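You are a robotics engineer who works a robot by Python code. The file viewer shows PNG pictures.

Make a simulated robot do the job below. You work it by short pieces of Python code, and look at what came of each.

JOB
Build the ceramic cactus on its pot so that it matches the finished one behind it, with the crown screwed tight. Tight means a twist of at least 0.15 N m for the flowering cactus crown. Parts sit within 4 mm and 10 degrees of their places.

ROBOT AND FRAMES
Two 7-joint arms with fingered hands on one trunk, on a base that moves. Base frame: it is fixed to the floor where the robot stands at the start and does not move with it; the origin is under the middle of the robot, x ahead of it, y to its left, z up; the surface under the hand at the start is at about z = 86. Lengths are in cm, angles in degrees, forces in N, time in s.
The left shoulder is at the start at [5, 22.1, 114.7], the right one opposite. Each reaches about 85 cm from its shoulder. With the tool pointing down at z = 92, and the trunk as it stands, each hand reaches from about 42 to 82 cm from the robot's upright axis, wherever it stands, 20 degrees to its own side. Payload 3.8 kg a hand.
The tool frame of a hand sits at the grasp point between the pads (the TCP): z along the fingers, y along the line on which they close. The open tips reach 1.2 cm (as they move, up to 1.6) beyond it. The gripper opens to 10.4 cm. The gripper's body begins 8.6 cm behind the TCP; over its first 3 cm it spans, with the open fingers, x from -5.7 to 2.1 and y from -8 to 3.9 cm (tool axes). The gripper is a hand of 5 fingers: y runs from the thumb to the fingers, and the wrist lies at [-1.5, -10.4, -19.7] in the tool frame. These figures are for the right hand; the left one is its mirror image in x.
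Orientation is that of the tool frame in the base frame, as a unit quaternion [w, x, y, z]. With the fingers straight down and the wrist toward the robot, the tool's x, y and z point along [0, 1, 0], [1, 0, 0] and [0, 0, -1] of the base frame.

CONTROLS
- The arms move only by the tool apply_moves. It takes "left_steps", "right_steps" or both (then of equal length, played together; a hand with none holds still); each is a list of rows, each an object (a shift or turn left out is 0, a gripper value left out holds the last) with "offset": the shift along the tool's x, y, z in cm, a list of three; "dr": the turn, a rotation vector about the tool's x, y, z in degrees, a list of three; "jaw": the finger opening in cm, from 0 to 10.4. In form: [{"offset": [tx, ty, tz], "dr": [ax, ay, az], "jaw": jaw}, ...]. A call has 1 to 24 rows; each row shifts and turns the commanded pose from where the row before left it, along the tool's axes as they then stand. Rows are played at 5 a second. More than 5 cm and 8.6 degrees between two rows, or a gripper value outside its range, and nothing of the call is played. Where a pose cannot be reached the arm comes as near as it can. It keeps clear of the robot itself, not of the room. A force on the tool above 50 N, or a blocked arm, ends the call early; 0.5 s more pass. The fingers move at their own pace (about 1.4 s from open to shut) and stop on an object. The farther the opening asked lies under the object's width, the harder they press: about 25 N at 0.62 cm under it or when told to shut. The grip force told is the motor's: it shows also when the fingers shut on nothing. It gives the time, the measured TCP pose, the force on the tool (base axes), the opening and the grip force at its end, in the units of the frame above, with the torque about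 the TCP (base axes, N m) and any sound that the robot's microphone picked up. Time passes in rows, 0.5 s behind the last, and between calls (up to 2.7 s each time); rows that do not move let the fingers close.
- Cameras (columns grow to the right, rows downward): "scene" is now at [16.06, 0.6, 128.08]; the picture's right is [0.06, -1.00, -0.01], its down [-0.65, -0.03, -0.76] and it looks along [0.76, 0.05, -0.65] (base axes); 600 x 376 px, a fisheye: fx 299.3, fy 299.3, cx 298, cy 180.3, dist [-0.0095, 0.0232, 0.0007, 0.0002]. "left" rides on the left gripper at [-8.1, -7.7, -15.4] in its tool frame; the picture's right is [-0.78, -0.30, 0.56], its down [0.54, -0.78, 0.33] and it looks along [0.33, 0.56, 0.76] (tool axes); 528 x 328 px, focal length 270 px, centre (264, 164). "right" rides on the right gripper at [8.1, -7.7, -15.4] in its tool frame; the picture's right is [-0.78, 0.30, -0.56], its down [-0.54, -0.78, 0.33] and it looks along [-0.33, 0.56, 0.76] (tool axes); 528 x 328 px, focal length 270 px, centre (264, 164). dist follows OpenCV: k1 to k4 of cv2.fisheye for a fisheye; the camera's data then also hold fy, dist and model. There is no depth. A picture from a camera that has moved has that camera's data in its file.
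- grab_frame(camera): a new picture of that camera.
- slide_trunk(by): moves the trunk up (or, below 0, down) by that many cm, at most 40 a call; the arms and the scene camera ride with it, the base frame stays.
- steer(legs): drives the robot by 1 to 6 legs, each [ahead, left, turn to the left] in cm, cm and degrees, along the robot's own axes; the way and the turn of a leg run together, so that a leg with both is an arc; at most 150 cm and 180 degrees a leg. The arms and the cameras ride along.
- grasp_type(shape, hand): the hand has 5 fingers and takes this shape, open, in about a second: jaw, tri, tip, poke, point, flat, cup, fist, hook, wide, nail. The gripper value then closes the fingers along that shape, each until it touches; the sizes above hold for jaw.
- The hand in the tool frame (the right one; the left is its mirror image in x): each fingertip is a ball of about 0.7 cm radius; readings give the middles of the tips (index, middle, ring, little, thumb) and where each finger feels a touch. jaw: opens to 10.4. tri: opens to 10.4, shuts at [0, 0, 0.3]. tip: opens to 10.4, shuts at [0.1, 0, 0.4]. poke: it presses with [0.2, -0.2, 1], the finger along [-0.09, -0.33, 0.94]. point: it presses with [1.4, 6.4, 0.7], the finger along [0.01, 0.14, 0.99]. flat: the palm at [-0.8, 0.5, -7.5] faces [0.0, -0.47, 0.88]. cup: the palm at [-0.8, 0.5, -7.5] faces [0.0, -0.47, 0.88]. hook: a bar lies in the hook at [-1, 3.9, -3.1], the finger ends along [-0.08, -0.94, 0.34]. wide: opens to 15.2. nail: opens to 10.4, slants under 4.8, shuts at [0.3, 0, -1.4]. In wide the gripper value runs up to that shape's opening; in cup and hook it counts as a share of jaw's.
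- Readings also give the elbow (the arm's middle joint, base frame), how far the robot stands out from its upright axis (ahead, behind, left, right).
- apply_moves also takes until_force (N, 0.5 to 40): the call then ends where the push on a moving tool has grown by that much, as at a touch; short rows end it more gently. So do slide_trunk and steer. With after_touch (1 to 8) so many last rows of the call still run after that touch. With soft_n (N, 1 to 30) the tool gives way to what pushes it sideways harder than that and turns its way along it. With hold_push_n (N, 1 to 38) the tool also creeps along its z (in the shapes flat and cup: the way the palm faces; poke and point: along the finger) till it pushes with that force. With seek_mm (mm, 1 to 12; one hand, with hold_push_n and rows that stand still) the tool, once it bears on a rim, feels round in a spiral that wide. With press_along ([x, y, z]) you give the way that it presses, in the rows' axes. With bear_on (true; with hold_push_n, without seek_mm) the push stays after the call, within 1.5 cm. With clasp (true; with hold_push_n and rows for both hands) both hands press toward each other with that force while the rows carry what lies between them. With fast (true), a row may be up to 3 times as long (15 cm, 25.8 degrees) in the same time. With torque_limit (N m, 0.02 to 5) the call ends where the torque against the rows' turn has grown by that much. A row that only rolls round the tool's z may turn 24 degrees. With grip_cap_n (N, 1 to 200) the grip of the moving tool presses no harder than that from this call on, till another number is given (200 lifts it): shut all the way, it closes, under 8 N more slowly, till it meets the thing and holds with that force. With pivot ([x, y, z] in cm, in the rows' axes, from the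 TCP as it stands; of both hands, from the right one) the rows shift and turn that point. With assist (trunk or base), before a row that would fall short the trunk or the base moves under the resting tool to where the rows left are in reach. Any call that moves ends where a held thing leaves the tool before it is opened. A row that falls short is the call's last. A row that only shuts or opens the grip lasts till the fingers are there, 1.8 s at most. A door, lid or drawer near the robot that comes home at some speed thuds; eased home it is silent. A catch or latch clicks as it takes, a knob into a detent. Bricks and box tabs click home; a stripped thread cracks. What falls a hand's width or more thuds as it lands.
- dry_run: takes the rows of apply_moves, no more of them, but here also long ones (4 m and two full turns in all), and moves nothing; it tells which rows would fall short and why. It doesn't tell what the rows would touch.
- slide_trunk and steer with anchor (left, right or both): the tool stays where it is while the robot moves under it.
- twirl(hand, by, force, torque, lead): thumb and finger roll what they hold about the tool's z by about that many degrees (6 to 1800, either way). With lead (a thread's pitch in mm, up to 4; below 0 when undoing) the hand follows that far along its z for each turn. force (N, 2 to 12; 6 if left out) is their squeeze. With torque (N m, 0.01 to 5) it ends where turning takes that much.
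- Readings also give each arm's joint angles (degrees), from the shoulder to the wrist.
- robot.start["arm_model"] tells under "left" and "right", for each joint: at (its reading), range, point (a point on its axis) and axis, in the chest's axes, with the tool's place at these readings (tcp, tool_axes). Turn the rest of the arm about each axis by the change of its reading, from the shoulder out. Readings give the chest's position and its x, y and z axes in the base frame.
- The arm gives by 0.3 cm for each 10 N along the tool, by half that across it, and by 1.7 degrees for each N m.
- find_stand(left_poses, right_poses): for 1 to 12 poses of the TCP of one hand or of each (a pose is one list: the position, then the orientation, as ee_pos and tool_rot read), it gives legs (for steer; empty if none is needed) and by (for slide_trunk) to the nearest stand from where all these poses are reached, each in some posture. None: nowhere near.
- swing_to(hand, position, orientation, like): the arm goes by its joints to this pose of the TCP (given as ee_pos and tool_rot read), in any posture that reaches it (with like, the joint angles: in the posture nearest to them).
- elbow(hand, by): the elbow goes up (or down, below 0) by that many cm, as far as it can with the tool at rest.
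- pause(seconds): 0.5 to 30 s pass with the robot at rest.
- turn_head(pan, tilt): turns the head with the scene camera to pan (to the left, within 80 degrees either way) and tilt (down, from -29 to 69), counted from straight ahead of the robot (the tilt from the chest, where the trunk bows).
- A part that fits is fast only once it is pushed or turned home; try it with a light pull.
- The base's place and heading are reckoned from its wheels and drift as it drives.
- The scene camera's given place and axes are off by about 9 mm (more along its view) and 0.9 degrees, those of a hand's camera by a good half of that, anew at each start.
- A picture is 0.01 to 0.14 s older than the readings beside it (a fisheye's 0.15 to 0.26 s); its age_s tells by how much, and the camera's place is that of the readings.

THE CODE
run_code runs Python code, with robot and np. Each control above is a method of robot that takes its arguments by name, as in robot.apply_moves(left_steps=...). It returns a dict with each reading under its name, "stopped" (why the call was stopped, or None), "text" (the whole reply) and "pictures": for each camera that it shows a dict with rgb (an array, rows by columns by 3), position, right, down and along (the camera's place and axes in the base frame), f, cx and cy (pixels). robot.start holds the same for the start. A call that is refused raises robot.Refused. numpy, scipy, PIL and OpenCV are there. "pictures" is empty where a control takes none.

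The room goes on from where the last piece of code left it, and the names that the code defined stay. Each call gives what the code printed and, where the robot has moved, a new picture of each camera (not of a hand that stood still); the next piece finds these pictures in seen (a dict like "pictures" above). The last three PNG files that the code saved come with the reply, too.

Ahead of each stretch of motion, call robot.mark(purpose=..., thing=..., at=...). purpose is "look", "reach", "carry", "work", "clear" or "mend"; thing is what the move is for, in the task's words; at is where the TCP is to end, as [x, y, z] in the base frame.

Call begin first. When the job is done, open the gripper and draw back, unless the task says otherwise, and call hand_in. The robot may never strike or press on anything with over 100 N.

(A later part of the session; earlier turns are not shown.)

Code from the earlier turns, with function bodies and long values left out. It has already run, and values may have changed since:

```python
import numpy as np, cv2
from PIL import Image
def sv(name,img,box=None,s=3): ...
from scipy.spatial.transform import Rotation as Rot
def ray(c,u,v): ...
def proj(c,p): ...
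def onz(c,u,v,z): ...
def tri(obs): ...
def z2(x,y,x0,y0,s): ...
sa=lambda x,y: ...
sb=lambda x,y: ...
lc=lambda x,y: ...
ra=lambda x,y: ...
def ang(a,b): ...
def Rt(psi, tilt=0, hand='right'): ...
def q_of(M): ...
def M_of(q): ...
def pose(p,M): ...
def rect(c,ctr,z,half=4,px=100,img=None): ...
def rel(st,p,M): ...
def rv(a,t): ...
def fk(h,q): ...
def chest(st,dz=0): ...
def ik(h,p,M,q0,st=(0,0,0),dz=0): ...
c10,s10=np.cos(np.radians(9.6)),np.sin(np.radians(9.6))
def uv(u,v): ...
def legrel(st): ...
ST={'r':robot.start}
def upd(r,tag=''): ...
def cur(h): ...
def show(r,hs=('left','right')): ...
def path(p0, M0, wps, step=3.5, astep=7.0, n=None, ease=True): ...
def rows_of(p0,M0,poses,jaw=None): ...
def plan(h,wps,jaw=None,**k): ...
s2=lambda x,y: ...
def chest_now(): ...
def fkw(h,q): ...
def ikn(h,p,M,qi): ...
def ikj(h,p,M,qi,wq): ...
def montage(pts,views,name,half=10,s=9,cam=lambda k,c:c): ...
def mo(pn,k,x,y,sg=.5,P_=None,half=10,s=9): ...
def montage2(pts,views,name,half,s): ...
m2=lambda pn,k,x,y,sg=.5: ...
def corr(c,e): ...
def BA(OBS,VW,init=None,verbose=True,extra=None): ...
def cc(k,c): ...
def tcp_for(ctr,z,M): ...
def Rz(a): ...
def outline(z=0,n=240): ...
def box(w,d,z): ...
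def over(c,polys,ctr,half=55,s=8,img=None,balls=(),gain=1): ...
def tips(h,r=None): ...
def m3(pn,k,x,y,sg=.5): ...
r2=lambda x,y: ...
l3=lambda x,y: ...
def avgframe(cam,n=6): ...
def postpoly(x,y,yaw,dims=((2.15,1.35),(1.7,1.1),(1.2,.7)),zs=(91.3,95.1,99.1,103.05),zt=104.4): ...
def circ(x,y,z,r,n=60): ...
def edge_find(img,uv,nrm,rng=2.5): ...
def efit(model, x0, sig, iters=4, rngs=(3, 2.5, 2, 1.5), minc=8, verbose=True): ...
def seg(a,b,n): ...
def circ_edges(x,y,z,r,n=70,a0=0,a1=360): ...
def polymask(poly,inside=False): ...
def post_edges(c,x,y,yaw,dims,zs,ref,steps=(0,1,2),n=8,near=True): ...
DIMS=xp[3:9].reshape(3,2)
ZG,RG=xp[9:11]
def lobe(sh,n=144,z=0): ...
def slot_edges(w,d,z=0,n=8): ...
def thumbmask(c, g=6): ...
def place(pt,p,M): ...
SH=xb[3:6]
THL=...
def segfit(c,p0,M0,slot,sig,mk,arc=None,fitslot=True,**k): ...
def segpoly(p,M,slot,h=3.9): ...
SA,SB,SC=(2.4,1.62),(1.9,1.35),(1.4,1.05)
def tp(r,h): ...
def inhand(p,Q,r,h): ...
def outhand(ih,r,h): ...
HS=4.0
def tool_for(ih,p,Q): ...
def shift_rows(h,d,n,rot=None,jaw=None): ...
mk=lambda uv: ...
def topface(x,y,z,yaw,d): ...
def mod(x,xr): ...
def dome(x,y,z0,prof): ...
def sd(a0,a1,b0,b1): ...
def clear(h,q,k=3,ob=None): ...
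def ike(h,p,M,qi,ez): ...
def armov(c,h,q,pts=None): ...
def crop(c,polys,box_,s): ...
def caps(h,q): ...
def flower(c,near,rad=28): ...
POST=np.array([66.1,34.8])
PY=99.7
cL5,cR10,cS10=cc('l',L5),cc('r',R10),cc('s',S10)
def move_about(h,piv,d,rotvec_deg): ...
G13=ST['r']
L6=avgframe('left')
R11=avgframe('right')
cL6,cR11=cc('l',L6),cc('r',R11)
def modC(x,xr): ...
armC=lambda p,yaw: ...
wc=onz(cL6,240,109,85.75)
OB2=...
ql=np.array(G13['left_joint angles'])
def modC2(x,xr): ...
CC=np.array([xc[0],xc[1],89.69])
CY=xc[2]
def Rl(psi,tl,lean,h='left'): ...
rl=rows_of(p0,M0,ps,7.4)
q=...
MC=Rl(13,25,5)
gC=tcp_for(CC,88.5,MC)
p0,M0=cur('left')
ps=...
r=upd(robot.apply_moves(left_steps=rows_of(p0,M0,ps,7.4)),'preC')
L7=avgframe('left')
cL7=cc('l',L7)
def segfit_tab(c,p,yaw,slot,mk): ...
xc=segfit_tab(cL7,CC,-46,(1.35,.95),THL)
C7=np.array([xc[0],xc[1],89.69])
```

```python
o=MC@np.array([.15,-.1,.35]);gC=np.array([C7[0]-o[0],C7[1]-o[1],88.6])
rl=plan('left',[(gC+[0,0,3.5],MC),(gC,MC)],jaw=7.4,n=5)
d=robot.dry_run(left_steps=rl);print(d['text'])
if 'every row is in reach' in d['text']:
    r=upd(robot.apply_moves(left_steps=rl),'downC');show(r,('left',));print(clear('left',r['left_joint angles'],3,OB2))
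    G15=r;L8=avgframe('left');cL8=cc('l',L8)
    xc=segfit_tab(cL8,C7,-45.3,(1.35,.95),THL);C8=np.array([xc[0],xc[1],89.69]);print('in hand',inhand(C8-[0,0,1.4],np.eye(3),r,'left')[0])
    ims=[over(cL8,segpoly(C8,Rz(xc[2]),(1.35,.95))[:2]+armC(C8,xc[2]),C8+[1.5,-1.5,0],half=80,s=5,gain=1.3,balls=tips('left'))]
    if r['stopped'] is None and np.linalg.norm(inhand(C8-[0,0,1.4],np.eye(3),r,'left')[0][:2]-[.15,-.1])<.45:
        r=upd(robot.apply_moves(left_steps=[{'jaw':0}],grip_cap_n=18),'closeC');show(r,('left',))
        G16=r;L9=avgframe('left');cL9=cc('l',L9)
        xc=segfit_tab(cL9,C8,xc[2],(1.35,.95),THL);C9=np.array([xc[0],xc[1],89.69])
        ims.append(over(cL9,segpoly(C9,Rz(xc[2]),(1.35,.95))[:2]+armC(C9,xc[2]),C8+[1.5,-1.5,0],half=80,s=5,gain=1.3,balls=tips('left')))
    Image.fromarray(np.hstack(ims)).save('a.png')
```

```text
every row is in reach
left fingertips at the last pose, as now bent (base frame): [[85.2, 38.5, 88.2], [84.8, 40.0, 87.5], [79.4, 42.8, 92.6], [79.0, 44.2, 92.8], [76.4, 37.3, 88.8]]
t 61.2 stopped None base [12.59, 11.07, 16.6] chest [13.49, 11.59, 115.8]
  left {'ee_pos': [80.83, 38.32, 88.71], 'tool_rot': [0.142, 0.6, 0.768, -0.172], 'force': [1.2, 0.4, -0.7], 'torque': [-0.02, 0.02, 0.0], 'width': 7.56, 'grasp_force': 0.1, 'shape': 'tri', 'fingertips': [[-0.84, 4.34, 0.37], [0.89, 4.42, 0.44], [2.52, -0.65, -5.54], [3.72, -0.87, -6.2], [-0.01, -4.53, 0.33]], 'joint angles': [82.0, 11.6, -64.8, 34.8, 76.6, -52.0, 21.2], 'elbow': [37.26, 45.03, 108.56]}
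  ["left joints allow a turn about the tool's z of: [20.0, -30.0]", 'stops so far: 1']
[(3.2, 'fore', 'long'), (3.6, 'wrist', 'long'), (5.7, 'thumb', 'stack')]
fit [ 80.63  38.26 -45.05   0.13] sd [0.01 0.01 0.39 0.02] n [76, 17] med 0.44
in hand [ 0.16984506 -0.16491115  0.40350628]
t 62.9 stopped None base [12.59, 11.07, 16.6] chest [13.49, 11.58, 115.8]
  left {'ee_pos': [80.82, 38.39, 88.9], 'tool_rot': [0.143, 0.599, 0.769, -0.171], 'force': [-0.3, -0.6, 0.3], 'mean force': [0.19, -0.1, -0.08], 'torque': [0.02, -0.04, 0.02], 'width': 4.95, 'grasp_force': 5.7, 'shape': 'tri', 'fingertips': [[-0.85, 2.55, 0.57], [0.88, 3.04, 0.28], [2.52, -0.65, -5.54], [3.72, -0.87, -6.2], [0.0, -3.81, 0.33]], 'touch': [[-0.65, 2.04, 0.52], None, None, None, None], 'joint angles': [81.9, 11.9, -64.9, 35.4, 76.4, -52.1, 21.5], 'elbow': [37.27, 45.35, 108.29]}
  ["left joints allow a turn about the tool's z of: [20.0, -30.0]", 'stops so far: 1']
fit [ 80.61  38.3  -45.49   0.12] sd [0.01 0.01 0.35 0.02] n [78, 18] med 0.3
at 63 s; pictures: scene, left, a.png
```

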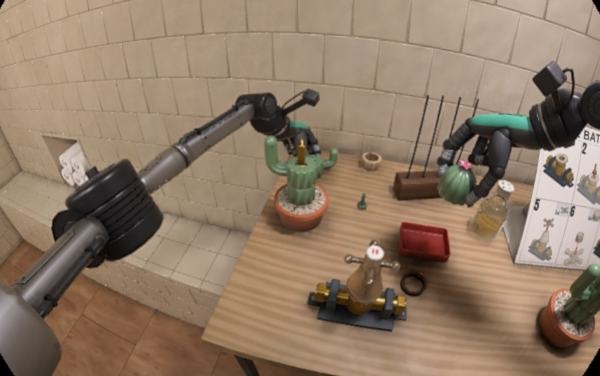

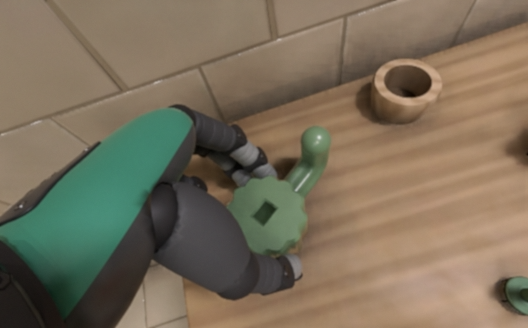

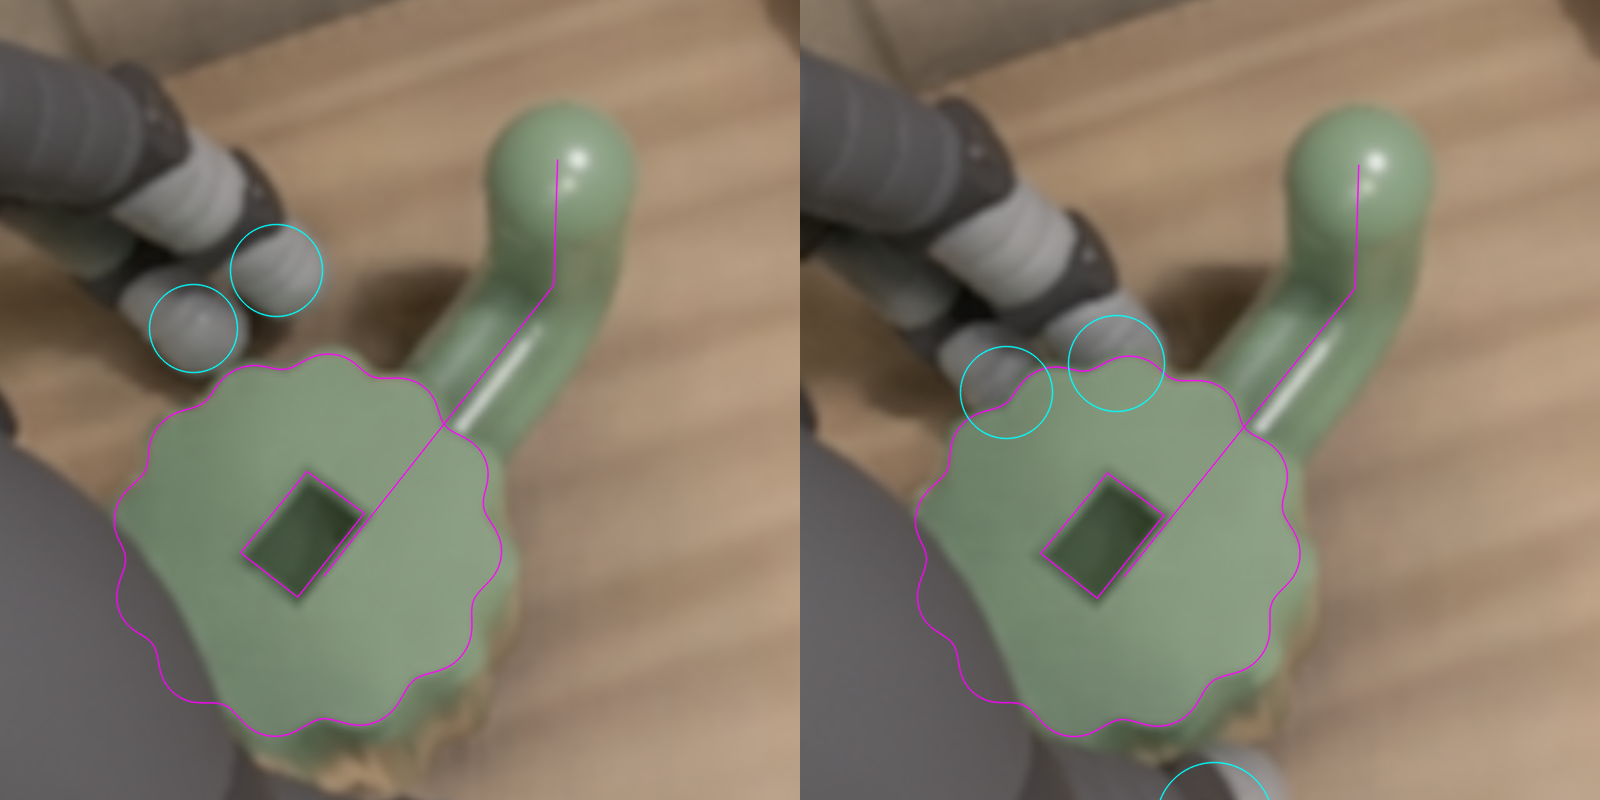

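```python
r=upd(robot.apply_moves(left_steps=[{'jaw':0},{'jaw':0}],grip_cap_n=18),'closeC2');show(r,('left',))
G16=r;L9=avgframe('left');cL9=cc('l',L9)
xc=segfit_tab(cL9,C8,xc[2],(1.35,.95),THL);C9=np.array([xc[0],xc[1],89.69])
Image.fromarray(over(cL9,segpoly(C9,Rz(xc[2]),(1.35,.95))[:2]+armC(C9,xc[2]),C8+[.5,-.5,0],half=90,s=6,gain=1.3,balls=tips('left'))).save('a.png')
```

```text
t 63.8 stopped None base [12.59, 11.07, 16.6] chest [13.5, 11.57, 115.8]
  left {'ee_pos': [80.84, 38.36, 88.89], 'tool_rot': [0.143, 0.6, 0.769, -0.171], 'force': [0.4, -1.1, 0.2], 'mean force': [0.05, -0.08, 0.13], 'torque': [0.05, -0.04, -0.02], 'width': 4.26, 'grasp_force': 17.9, 'shape': 'tri', 'fingertips': [[-0.93, 2.5, 0.42], [1.0, 2.77, 0.41], [2.55, -0.68, -6.21], [3.56, -0.8, -6.7], [-0.01, -3.39, 0.25]], 'touch': [[-0.76, 2.01, 0.43], [0.75, 2.31, 0.37], None, None, [0.14, -2.99, 0.14]], 'joint angles': [81.9, 11.9, -64.9, 35.4, 76.4, -52.0, 21.5], 'elbow': [37.27, 45.35, 108.29]}
  ["left joints allow a turn about the tool's z of: [20.0, -30.0]", 'stops so far: 1']
fit [ 80.61  38.36 -47.63   0.1 ] sd [0.01 0.01 0.4  0.02] n [75, 18] med 0.53
at 64 s; pictures: scene, left, a.png
```

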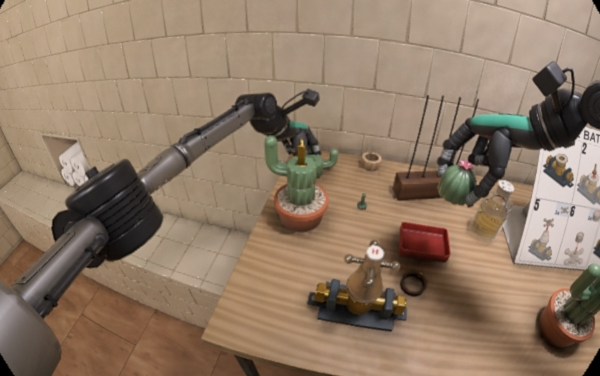

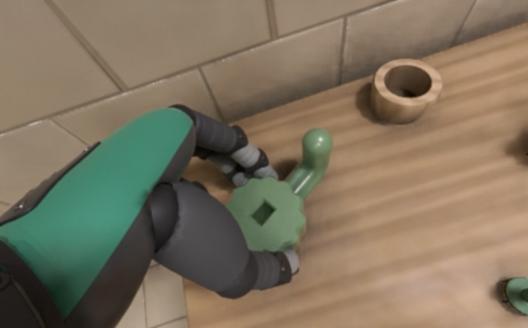

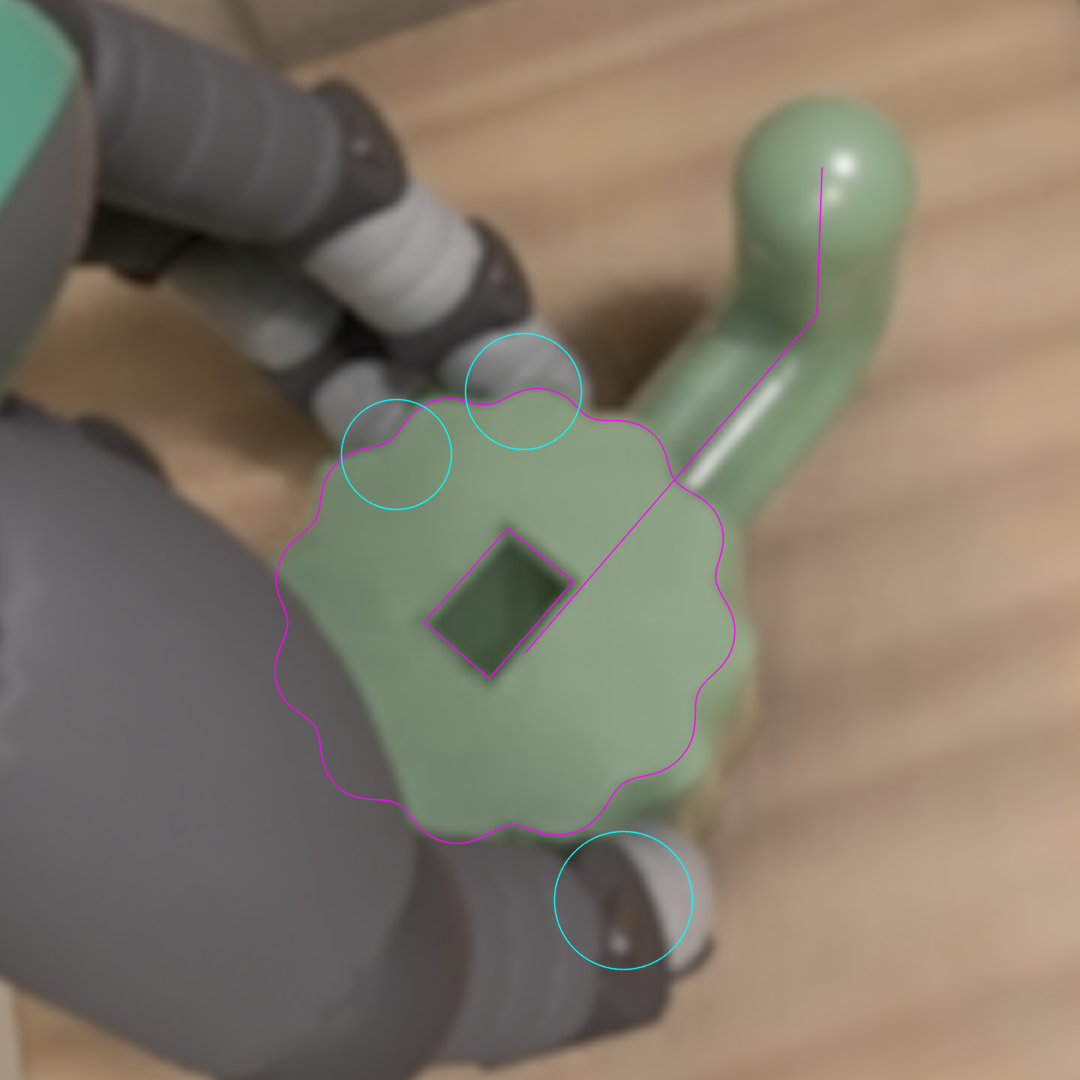

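```python
IC=inhand(C9,Rz(-47.7),G16,'left');print(IC[0])
ptC,MtC=tool_for(IC,[*POST,105.7+HS],Rz(PY-180))
peC,_=tool_for(IC,[*POST,99.1+HS],Rz(PY-180))
p0,M0=cur('left')
ps=path(p0,M0,[(p0+[0,0,5],M0),(p0+[-2.5,-.5,15],Rz(-6)@M0),([72,36.5,109.8],Rz(-22)@M0),(ptC,MtC)],step=3.2)
rl=rows_of(p0,M0,ps)
d=robot.dry_run(left_steps=rl+rows_of(ptC,MtC,[(peC,MtC)]));print(len(rl),d['text'])
q=np.array(ST['r']['left_joint angles'])
for p_,M_ in ps+[(peC,MtC)]:
    q,e=ike('left',p_,M_,q,112);print(p_.round(1),q.round(),round(e,2),clear('left',q,2,OB2))
if 'every row is in reach' in d['text']:
    robot.mark(purpose='carry',thing='short-arm segment onto the post',at=[float(x) for x in peC])
    r=upd(robot.apply_moves(left_steps=rl),'overC');show(r,('left',))
    G17=r;L10=avgframe('left');R12=avgframe('right');S12=avgframe('scene')
    cL10,cR12,cS12=cc('l',L10),cc('r',R12),cc('s',S12)
    p,Q=outhand(IC,G17,'left');print(p,Rot.from_matrix(Q).as_euler('zyx',degrees=True))
    pq=postpoly(*POST,PY,dims=DIMS)+[circ(*POST,ZG,RG)]
    Image.fromarray(over(cL10,pq+segpoly(p,Q,SC,HS)+[np.array([[0,0,-2],[5.6,0,-2],[5.6,0,1.48]])@Q.T+p],(66.2,34.6,105),half=110,s=6,gain=1.2)).save('a.png')
    Image.fromarray(np.hstack([over(cR12,pq+segpoly(p,Q,SC,HS),(66.2,34.6,102.5),half=40,s=10,gain=1.2),over(cS12,pq+segpoly(p,Q,SC,HS),(66.2,34.6,105),half=40,s=10,gain=1.2)])).save('b.png')
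    Image.fromarray(np.hstack([over(cR12,[],(66.2,34.6,102.5),half=40,s=10,gain=1.2),over(cS12,[],(66.2,34.6,105),half=40,s=10,gain=1.2)])).save('c.png')
```

```text
[-0.289319   -0.29260535 -0.72210142]
11 every row is in reach
left fingertips at the last pose, as now bent (base frame): [[68.2, 32.9, 101.8], [68.9, 34.4, 101.1], [67.6, 39.4, 106.7], [67.9, 40.5, 106.6], [62.9, 35.7, 102.1]]
[80.8 38.4 90.4] [ 91.  14. -90.  37.  99. -46.  23.] 0.0 [(4.4, 'wrist', 'long'), (4.6, 'fore', 'long')]
[80.8 38.4 93.4] [ 90.  15. -78.  39.  88. -52.  25.] 0.0 [(5.8, 'thumb', 'stack'), (6.0, 'wrist', 'long')]
[80.6 38.3 96.5] [ 89.  14. -67.  39.  80. -59.  24.] 0.0 [(6.2, 'thumb', 'stack'), (7.4, 'thumb', 'long')]
[80.  38.2 99.5] [ 88.  14. -57.  42.  72. -65.  23.] 0.0 [(6.8, 'thumb', 'long'), (6.9, 'thumb', 'post')]
[ 79.   38.  102.4] [ 87.  14. -49.  45.  67. -71.  22.] 0.0 [(6.4, 'thumb', 'post'), (6.6, 'thumb', 'long')]
[ 77.8  37.7 105. ] [ 87.  13. -42.  47.  63. -77.  19.] 0.0 [(6.6, 'thumb', 'post'), (6.9, 'thumb', 'long')]
[ 75.8  37.3 107.6] [ 86.  13. -35.  50.  62. -84.  15.] 0.0 [(7.3, 'thumb', 'post'), (7.6, 'thumb', 'long')]
[ 73.2  36.8 109.5] [ 86.  15. -35.  56.  66. -88.  14.] 0.0 [(8.1, 'thumb', 'post'), (8.4, 'thumb', 'long')]
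[ 70.7  36.1 109.8] [ 86.  20. -41.  62.  76. -88.  13.] 0.0 [(8.0, 'thumb', 'post'), (8.2, 'thumb', 'long')]
[ 67.8  35.2 109.4] [ 87.  26. -47.  69.  85. -87.  13.] 0.0 [(7.8, 'thumb', 'post'), (8.0, 'thumb', 'long')]
[ 66.3  34.7 108.9] [ 87.  29. -50.  73.  89. -85.  13.] 0.0 [(7.7, 'thumb', 'post'), (7.9, 'thumb', 'long')]
[ 66.3  34.7 102.3] [ 87.  36. -65.  77.  98. -72.  10.] 0.0 [(2.3, 'thumb', 'long'), (2.8, 'thumb', 'post')]
t 66.4 stopped None base [12.59, 11.07, 16.6] chest [13.67, 11.56, 115.44]
  left {'ee_pos': [65.99, 34.67, 108.82], 'tool_rot': [0.089, 0.792, 0.569, -0.204], 'force': [0.5, 0.0, -2.9], 'torque': [0.01, 0.03, -0.02], 'width': 4.23, 'grasp_force': 17.9, 'shape': 'tri', 'fingertips': [[-0.75, 2.43, 0.46], [0.93, 2.74, 0.44], [2.47, -0.49, -6.54], [3.73, -0.59, -7.08], [-0.01, -3.39, 0.25]], 'touch': [[-0.75, 2.04, 0.33], [0.9, 2.17, 0.39], None, None, [0.1, -2.94, 0.23]], 'joint angles': [90.6, 32.2, -56.8, 74.1, 94.7, -81.9, 13.0], 'elbow': [32.22, 54.24, 113.14]}
  ["left joints allow a turn about the tool's z of: [60.0, -110.0]", 'stops so far: 1']
[ 65.79789935  34.7877797  109.61998695] [-8.03844591e+01 -2.06351376e-02  2.72396213e-02]
at 66 s; pictures: scene, left, a.png, b.png, c.png
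```

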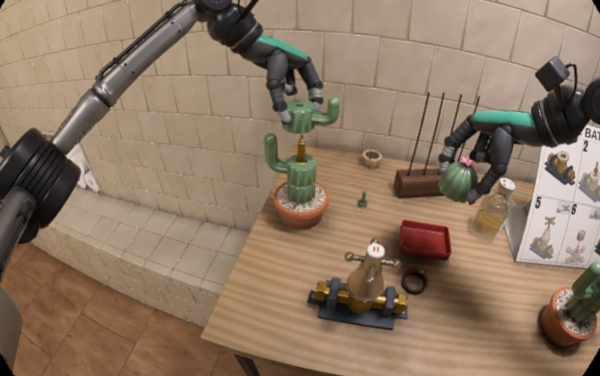

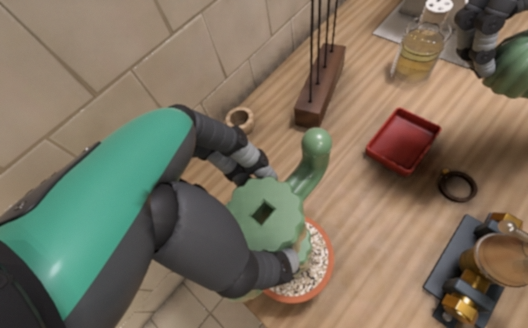

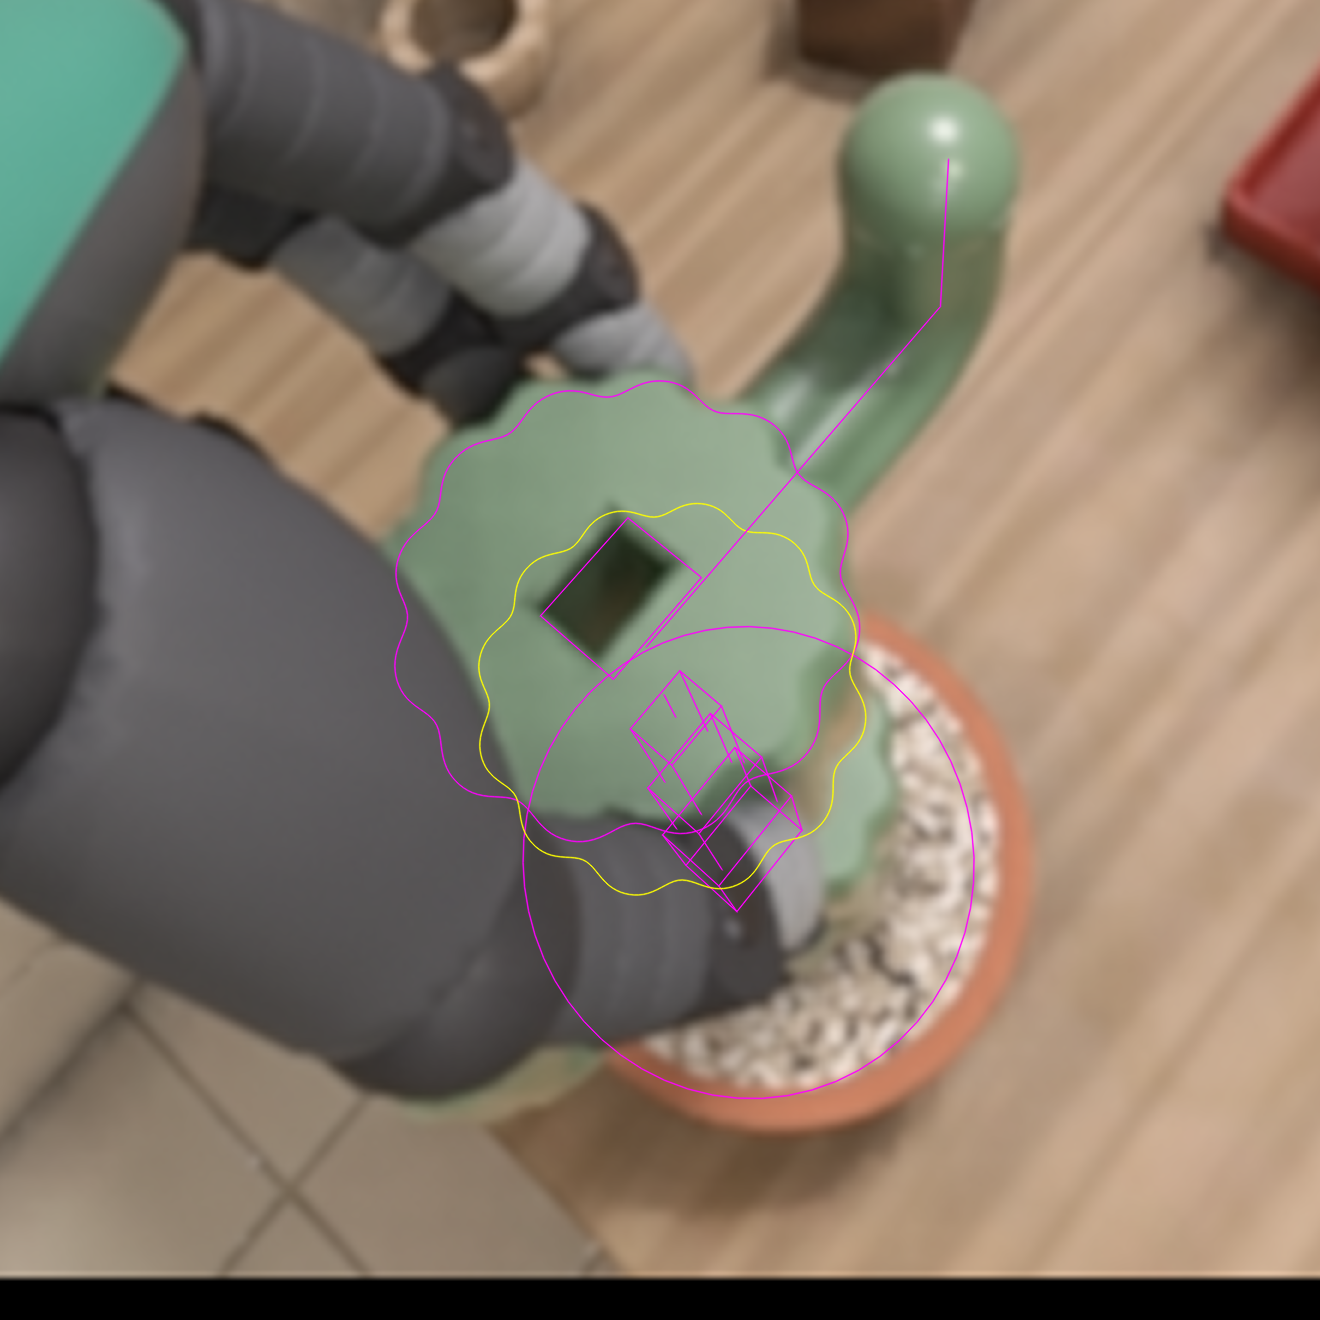

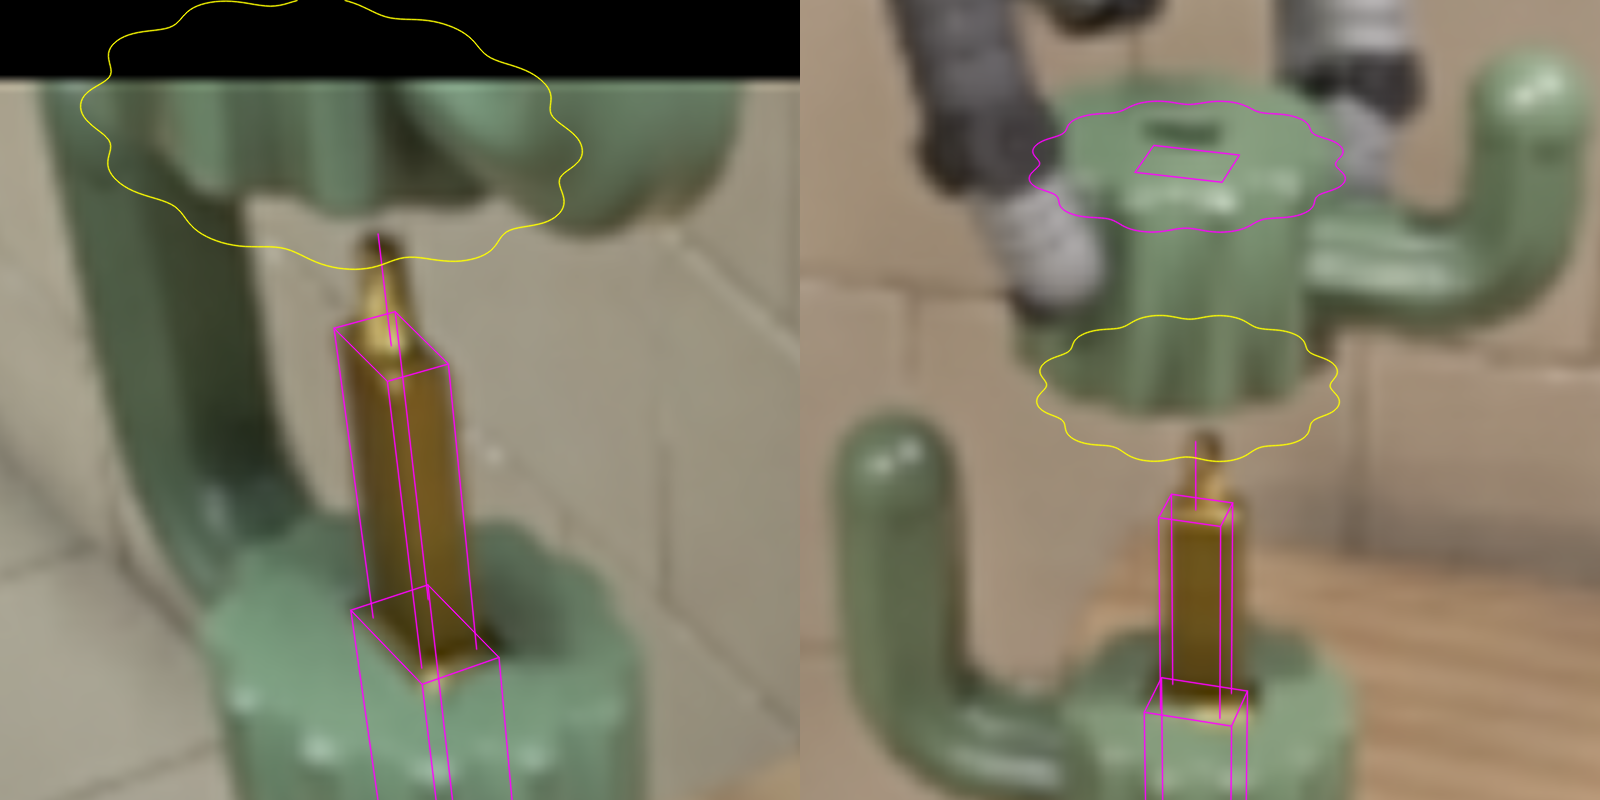

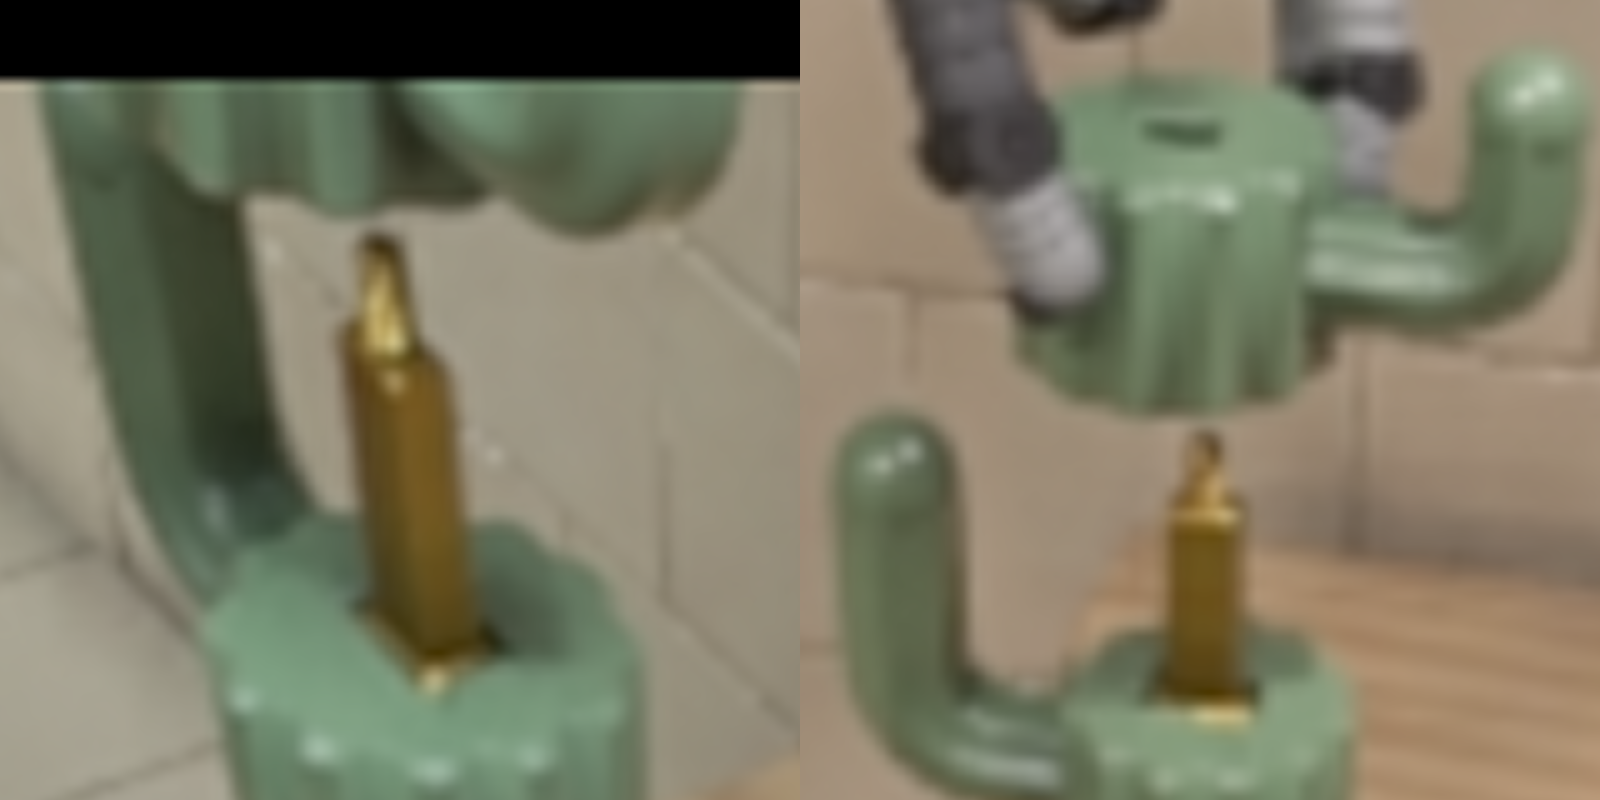

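```python
def shifted(c,d): o=dict(c);o['position']=c['position']+np.array(d,float);return o
def reg_side(c):
    # shift the camera across its view so that the post's top step sits on the model
    v=np.r_[POST,101]-c['position'];v/=np.linalg.norm(v);lat=np.cross([0,0,1],v);lat/=np.linalg.norm(lat)
    def m(x,xr):
        cs=shifted(c,lat*x[0]);return [(cs,*post_edges(c,*POST,PY,DIMS+x[1],[0,0,100,103.05],[*POST,PY],steps=(2,),n=14,near=False),None)]
    x=efit(m,[0,0],[.5,.1]);return shifted(c,lat*x[0]),lat
sS,latS=reg_side(cS12);sR,latR=reg_side(cR12);print(latS,latR)
rimok=polymask([(300,215),(345,215),(345,310),(268,310),(268,288),(298,278),(312,262),(312,232)],inside=True)
xl=efit(lambda x,xr:[(shifted(cL10,[x[0],x[1],0]),*circ_edges(*POST,ZG,RG,140),rimok)],[-.1,.35],[.5,.5],rngs=(4,3,2,1.5))
sL=shifted(cL10,[xl[0],xl[1],0])
def pick(c,ctr,half,s,x,y):
    u,v=proj(c,ctr)[0];return z2(x,y,int(u-half),int(v-half),s)
ob={'slot':[(sS,*pick(cS12,(66.2,34.6,105),40,10,384,132)),(sL,*pick(cL10,(66.2,34.6,105),110,6,609,586))],
    'tip':[(sS,*pick(cS12,(66.2,34.6,105),40,10,733,103)),(sL,*pick(cL10,(66.2,34.6,105),110,6,929,160))]}
TT={k:tri(o) for k,o in ob.items()};print(TT,ang(TT['slot'][0][:2],TT['tip'][0][:2]),TT['tip'][0][2]-TT['slot'][0][2])
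pc=TT['slot'][0];Qc=Rz(ang(TT['slot'][0][:2],TT['tip'][0][:2])[0])
Image.fromarray(over(sL,pq[-1:]+segpoly(pc,Qc,SC,HS)+[np.array([[0,0,-2],[5.6,0,-2],[5.6,0,1.3]])@Qc.T+pc],(66.2,34.6,105),half=110,s=5,gain=1.2)).save('a.png')
Image.fromarray(np.hstack([over(sR,pq+segpoly(pc,Qc,SC,3.9),(66.2,34.6,102.5),half=40,s=10,gain=1.2),over(sS,pq+segpoly(pc,Qc,SC,3.9),(66.2,34.6,105),half=40,s=10,gain=1.2)])).save('b.png')
```

```text
fit [0.19 0.06] sd [0.01 0.02] n [28] med 0.15
fit [0.03 0.01] sd [0.01 0.01] n [28] med 0.12
[-0.42453693  0.90541062  0.        ] [-0.94610936  0.32384732  0.        ]
fit [0.17 0.49] sd [0.01 0.01] n [68] med 0.31
{'slot': (array([ 66.08,  35.26, 109.93]), [array([-0.5,  0.1]), array([ 0.4, -1.2])]), 'tip': (array([ 67.08,  29.85, 111.08]), [array([-0.3,  0.2]), array([ 0.2, -0.9])])} (np.float64(-79.5), np.float64(5.5)) 1.1499999999999915
at 66 s; pictures: a.png, b.png
```

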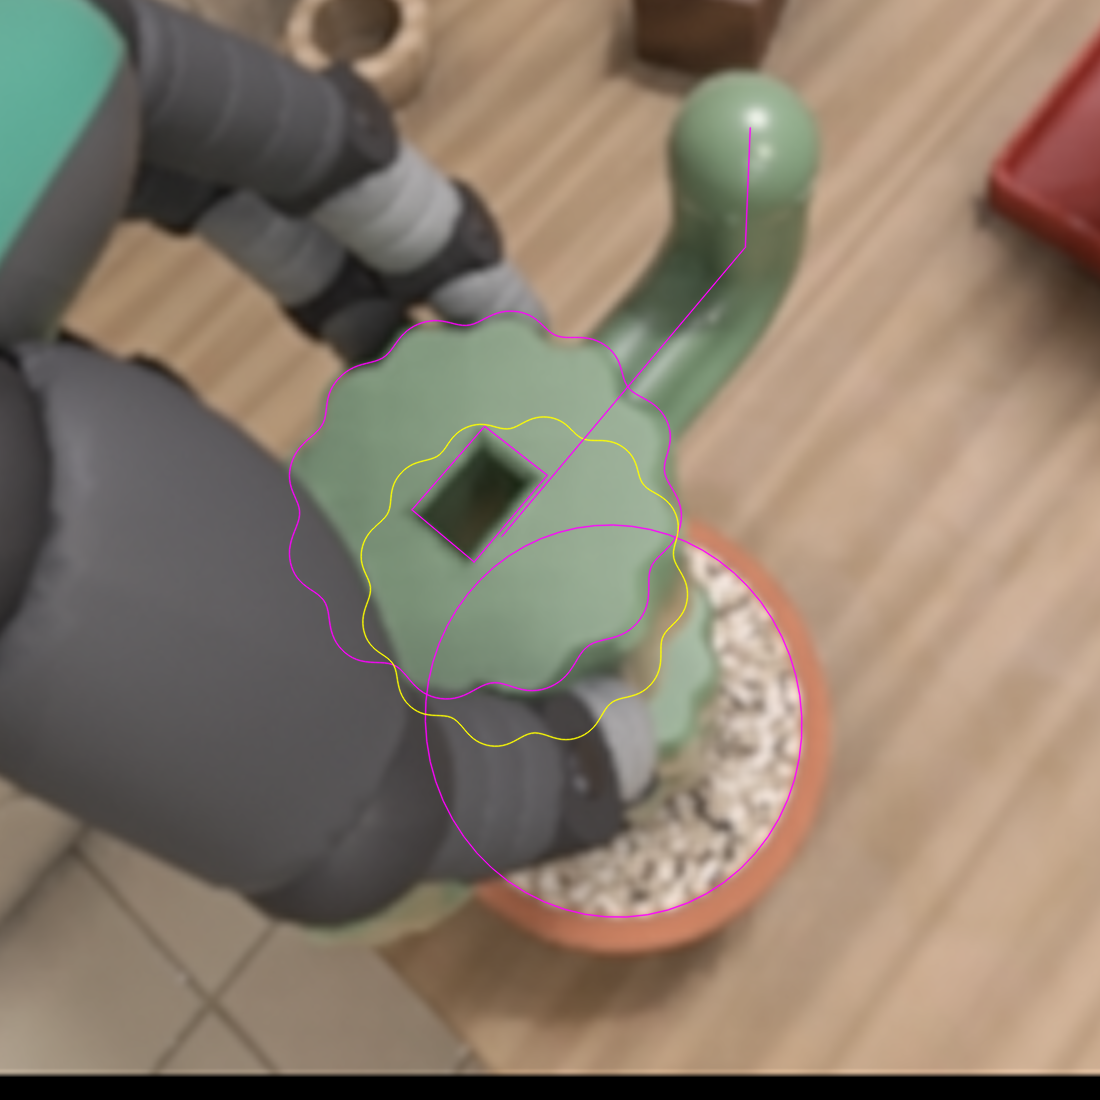

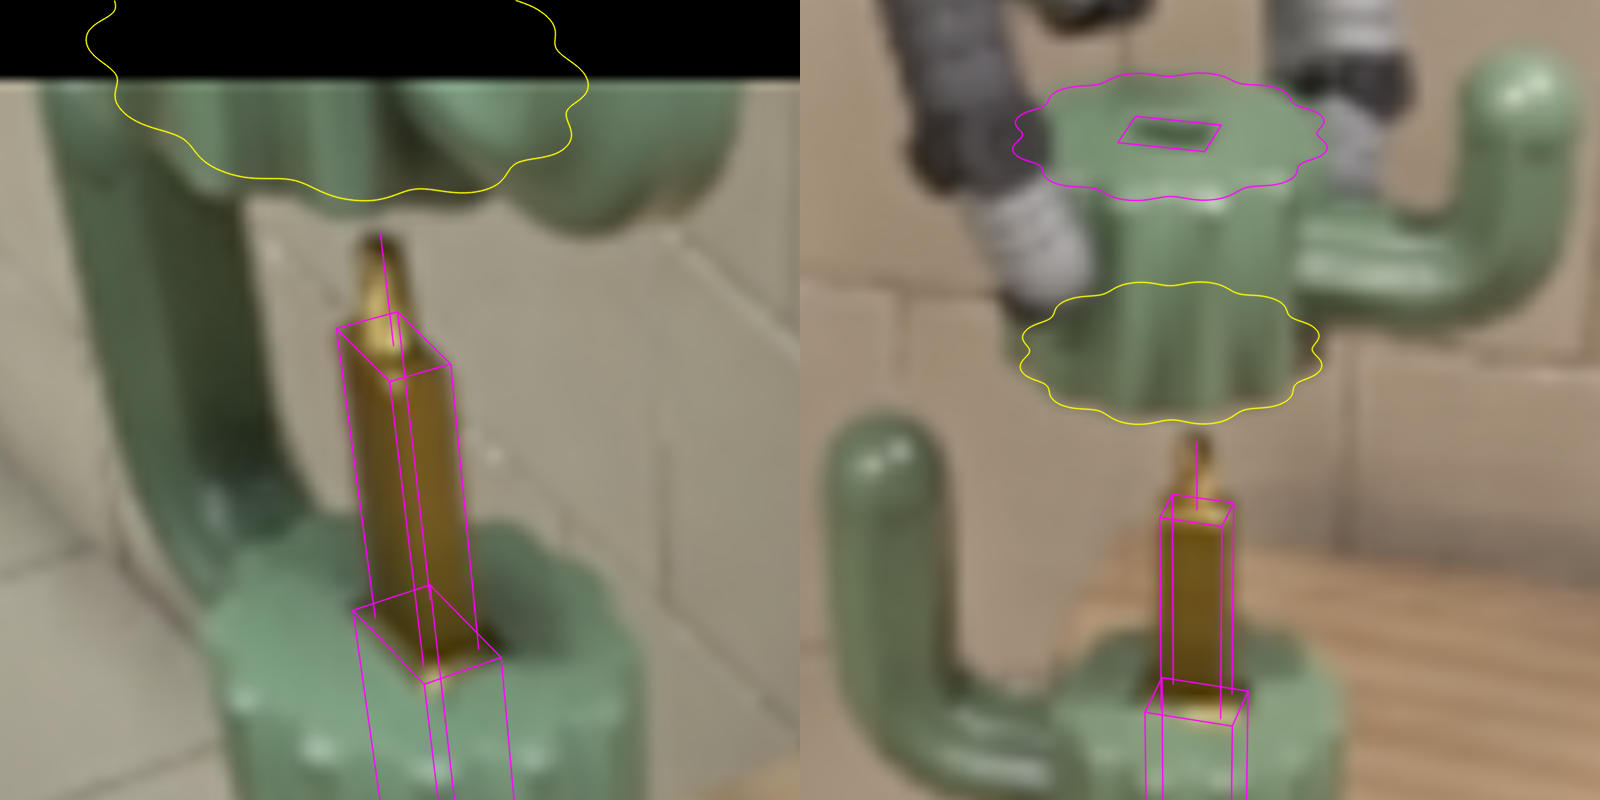

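```python
bot_rd=p-[0,0,3.6]
rv_=-1.5*np.array([c10,s10,0])+(-0.8)*np.array([-s10,c10,0])+np.array([0,0,-.5])
p1,M1=move_about('left',bot_rd,[.10,-.55,-1.15],rv_)
r=upd(robot.apply_moves(left_steps=plan('left',[(p1,M1)],n=2),until_force=4),'alignC');show(r,('left',));print(p1)
def lookC():
    global cL10,cR12,cS12,sS,sR,sL
    cL10,cR12,cS12=cc('l',avgframe('left')),cc('r',avgframe('right')),cc('s',avgframe('scene'))
    sS,_=reg_side(cS12);sR,_=reg_side(cR12)
lookC()
pc=np.array([*POST,108.8]);Qc=Rz(PY-180)
Image.fromarray(np.hstack([over(sR,pq+segpoly(pc,Qc,SC,3.9),(66.2,34.6,103.5),half=40,s=10,gain=1.2),over(sS,pq+segpoly(pc,Qc,SC,3.9),(66.2,34.6,105),half=40,s=10,gain=1.2)])).save('b.png')
xl=efit(lambda x,xr:[(shifted(cL10,[x[0],x[1],0]),*circ_edges(*POST,ZG,RG,140),rimok)],[.17,.49],[.5,.5],rngs=(4,3,2,1.5))
sL=shifted(cL10,[xl[0],xl[1],0])
Image.fromarray(over(sL,pq[-1:]+segpoly(pc,Qc,SC,HS)[:2],(66.2,34.6,105),half=110,s=5,gain=1.2)).save('a.png')
```

```text
t 67.4 stopped None base [12.59, 11.07, 16.6] chest [13.68, 11.54, 115.44]
  left {'ee_pos': [66.32, 34.23, 107.52], 'tool_rot': [0.101, 0.795, 0.563, -0.203], 'force': [-0.2, -0.4, -2.2], 'torque': [0.0, 0.02, -0.01], 'width': 4.23, 'grasp_force': 18.3, 'shape': 'tri', 'fingertips': [[-0.75, 2.43, 0.46], [0.93, 2.74, 0.44], [2.47, -0.49, -6.54], [3.73, -0.59, -7.08], [-0.01, -3.39, 0.25]], 'touch': [[-0.78, 2.07, 0.38], [0.85, 2.29, 0.4], None, None, [0.08, -3.0, 0.2]], 'joint angles': [88.4, 32.9, -56.3, 75.7, 94.7, -79.7, 12.2], 'elbow': [31.47, 54.33, 112.35]}
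  ["left joints allow a turn about the tool's z of: [60.0, -110.0]", 'stops so far: 1']
[ 66.03843046  34.18437048 107.67502639]
fit [0.21 0.07] sd [0.01 0.02] n [28] med 0.14
fit [0.01 0.  ] sd [0.01 0.01] n [28] med 0.13
fit [0.06 0.27] sd [0.01 0.01] n [58] med 0.26
at 67 s; pictures: scene, left, b.png, a.png
```

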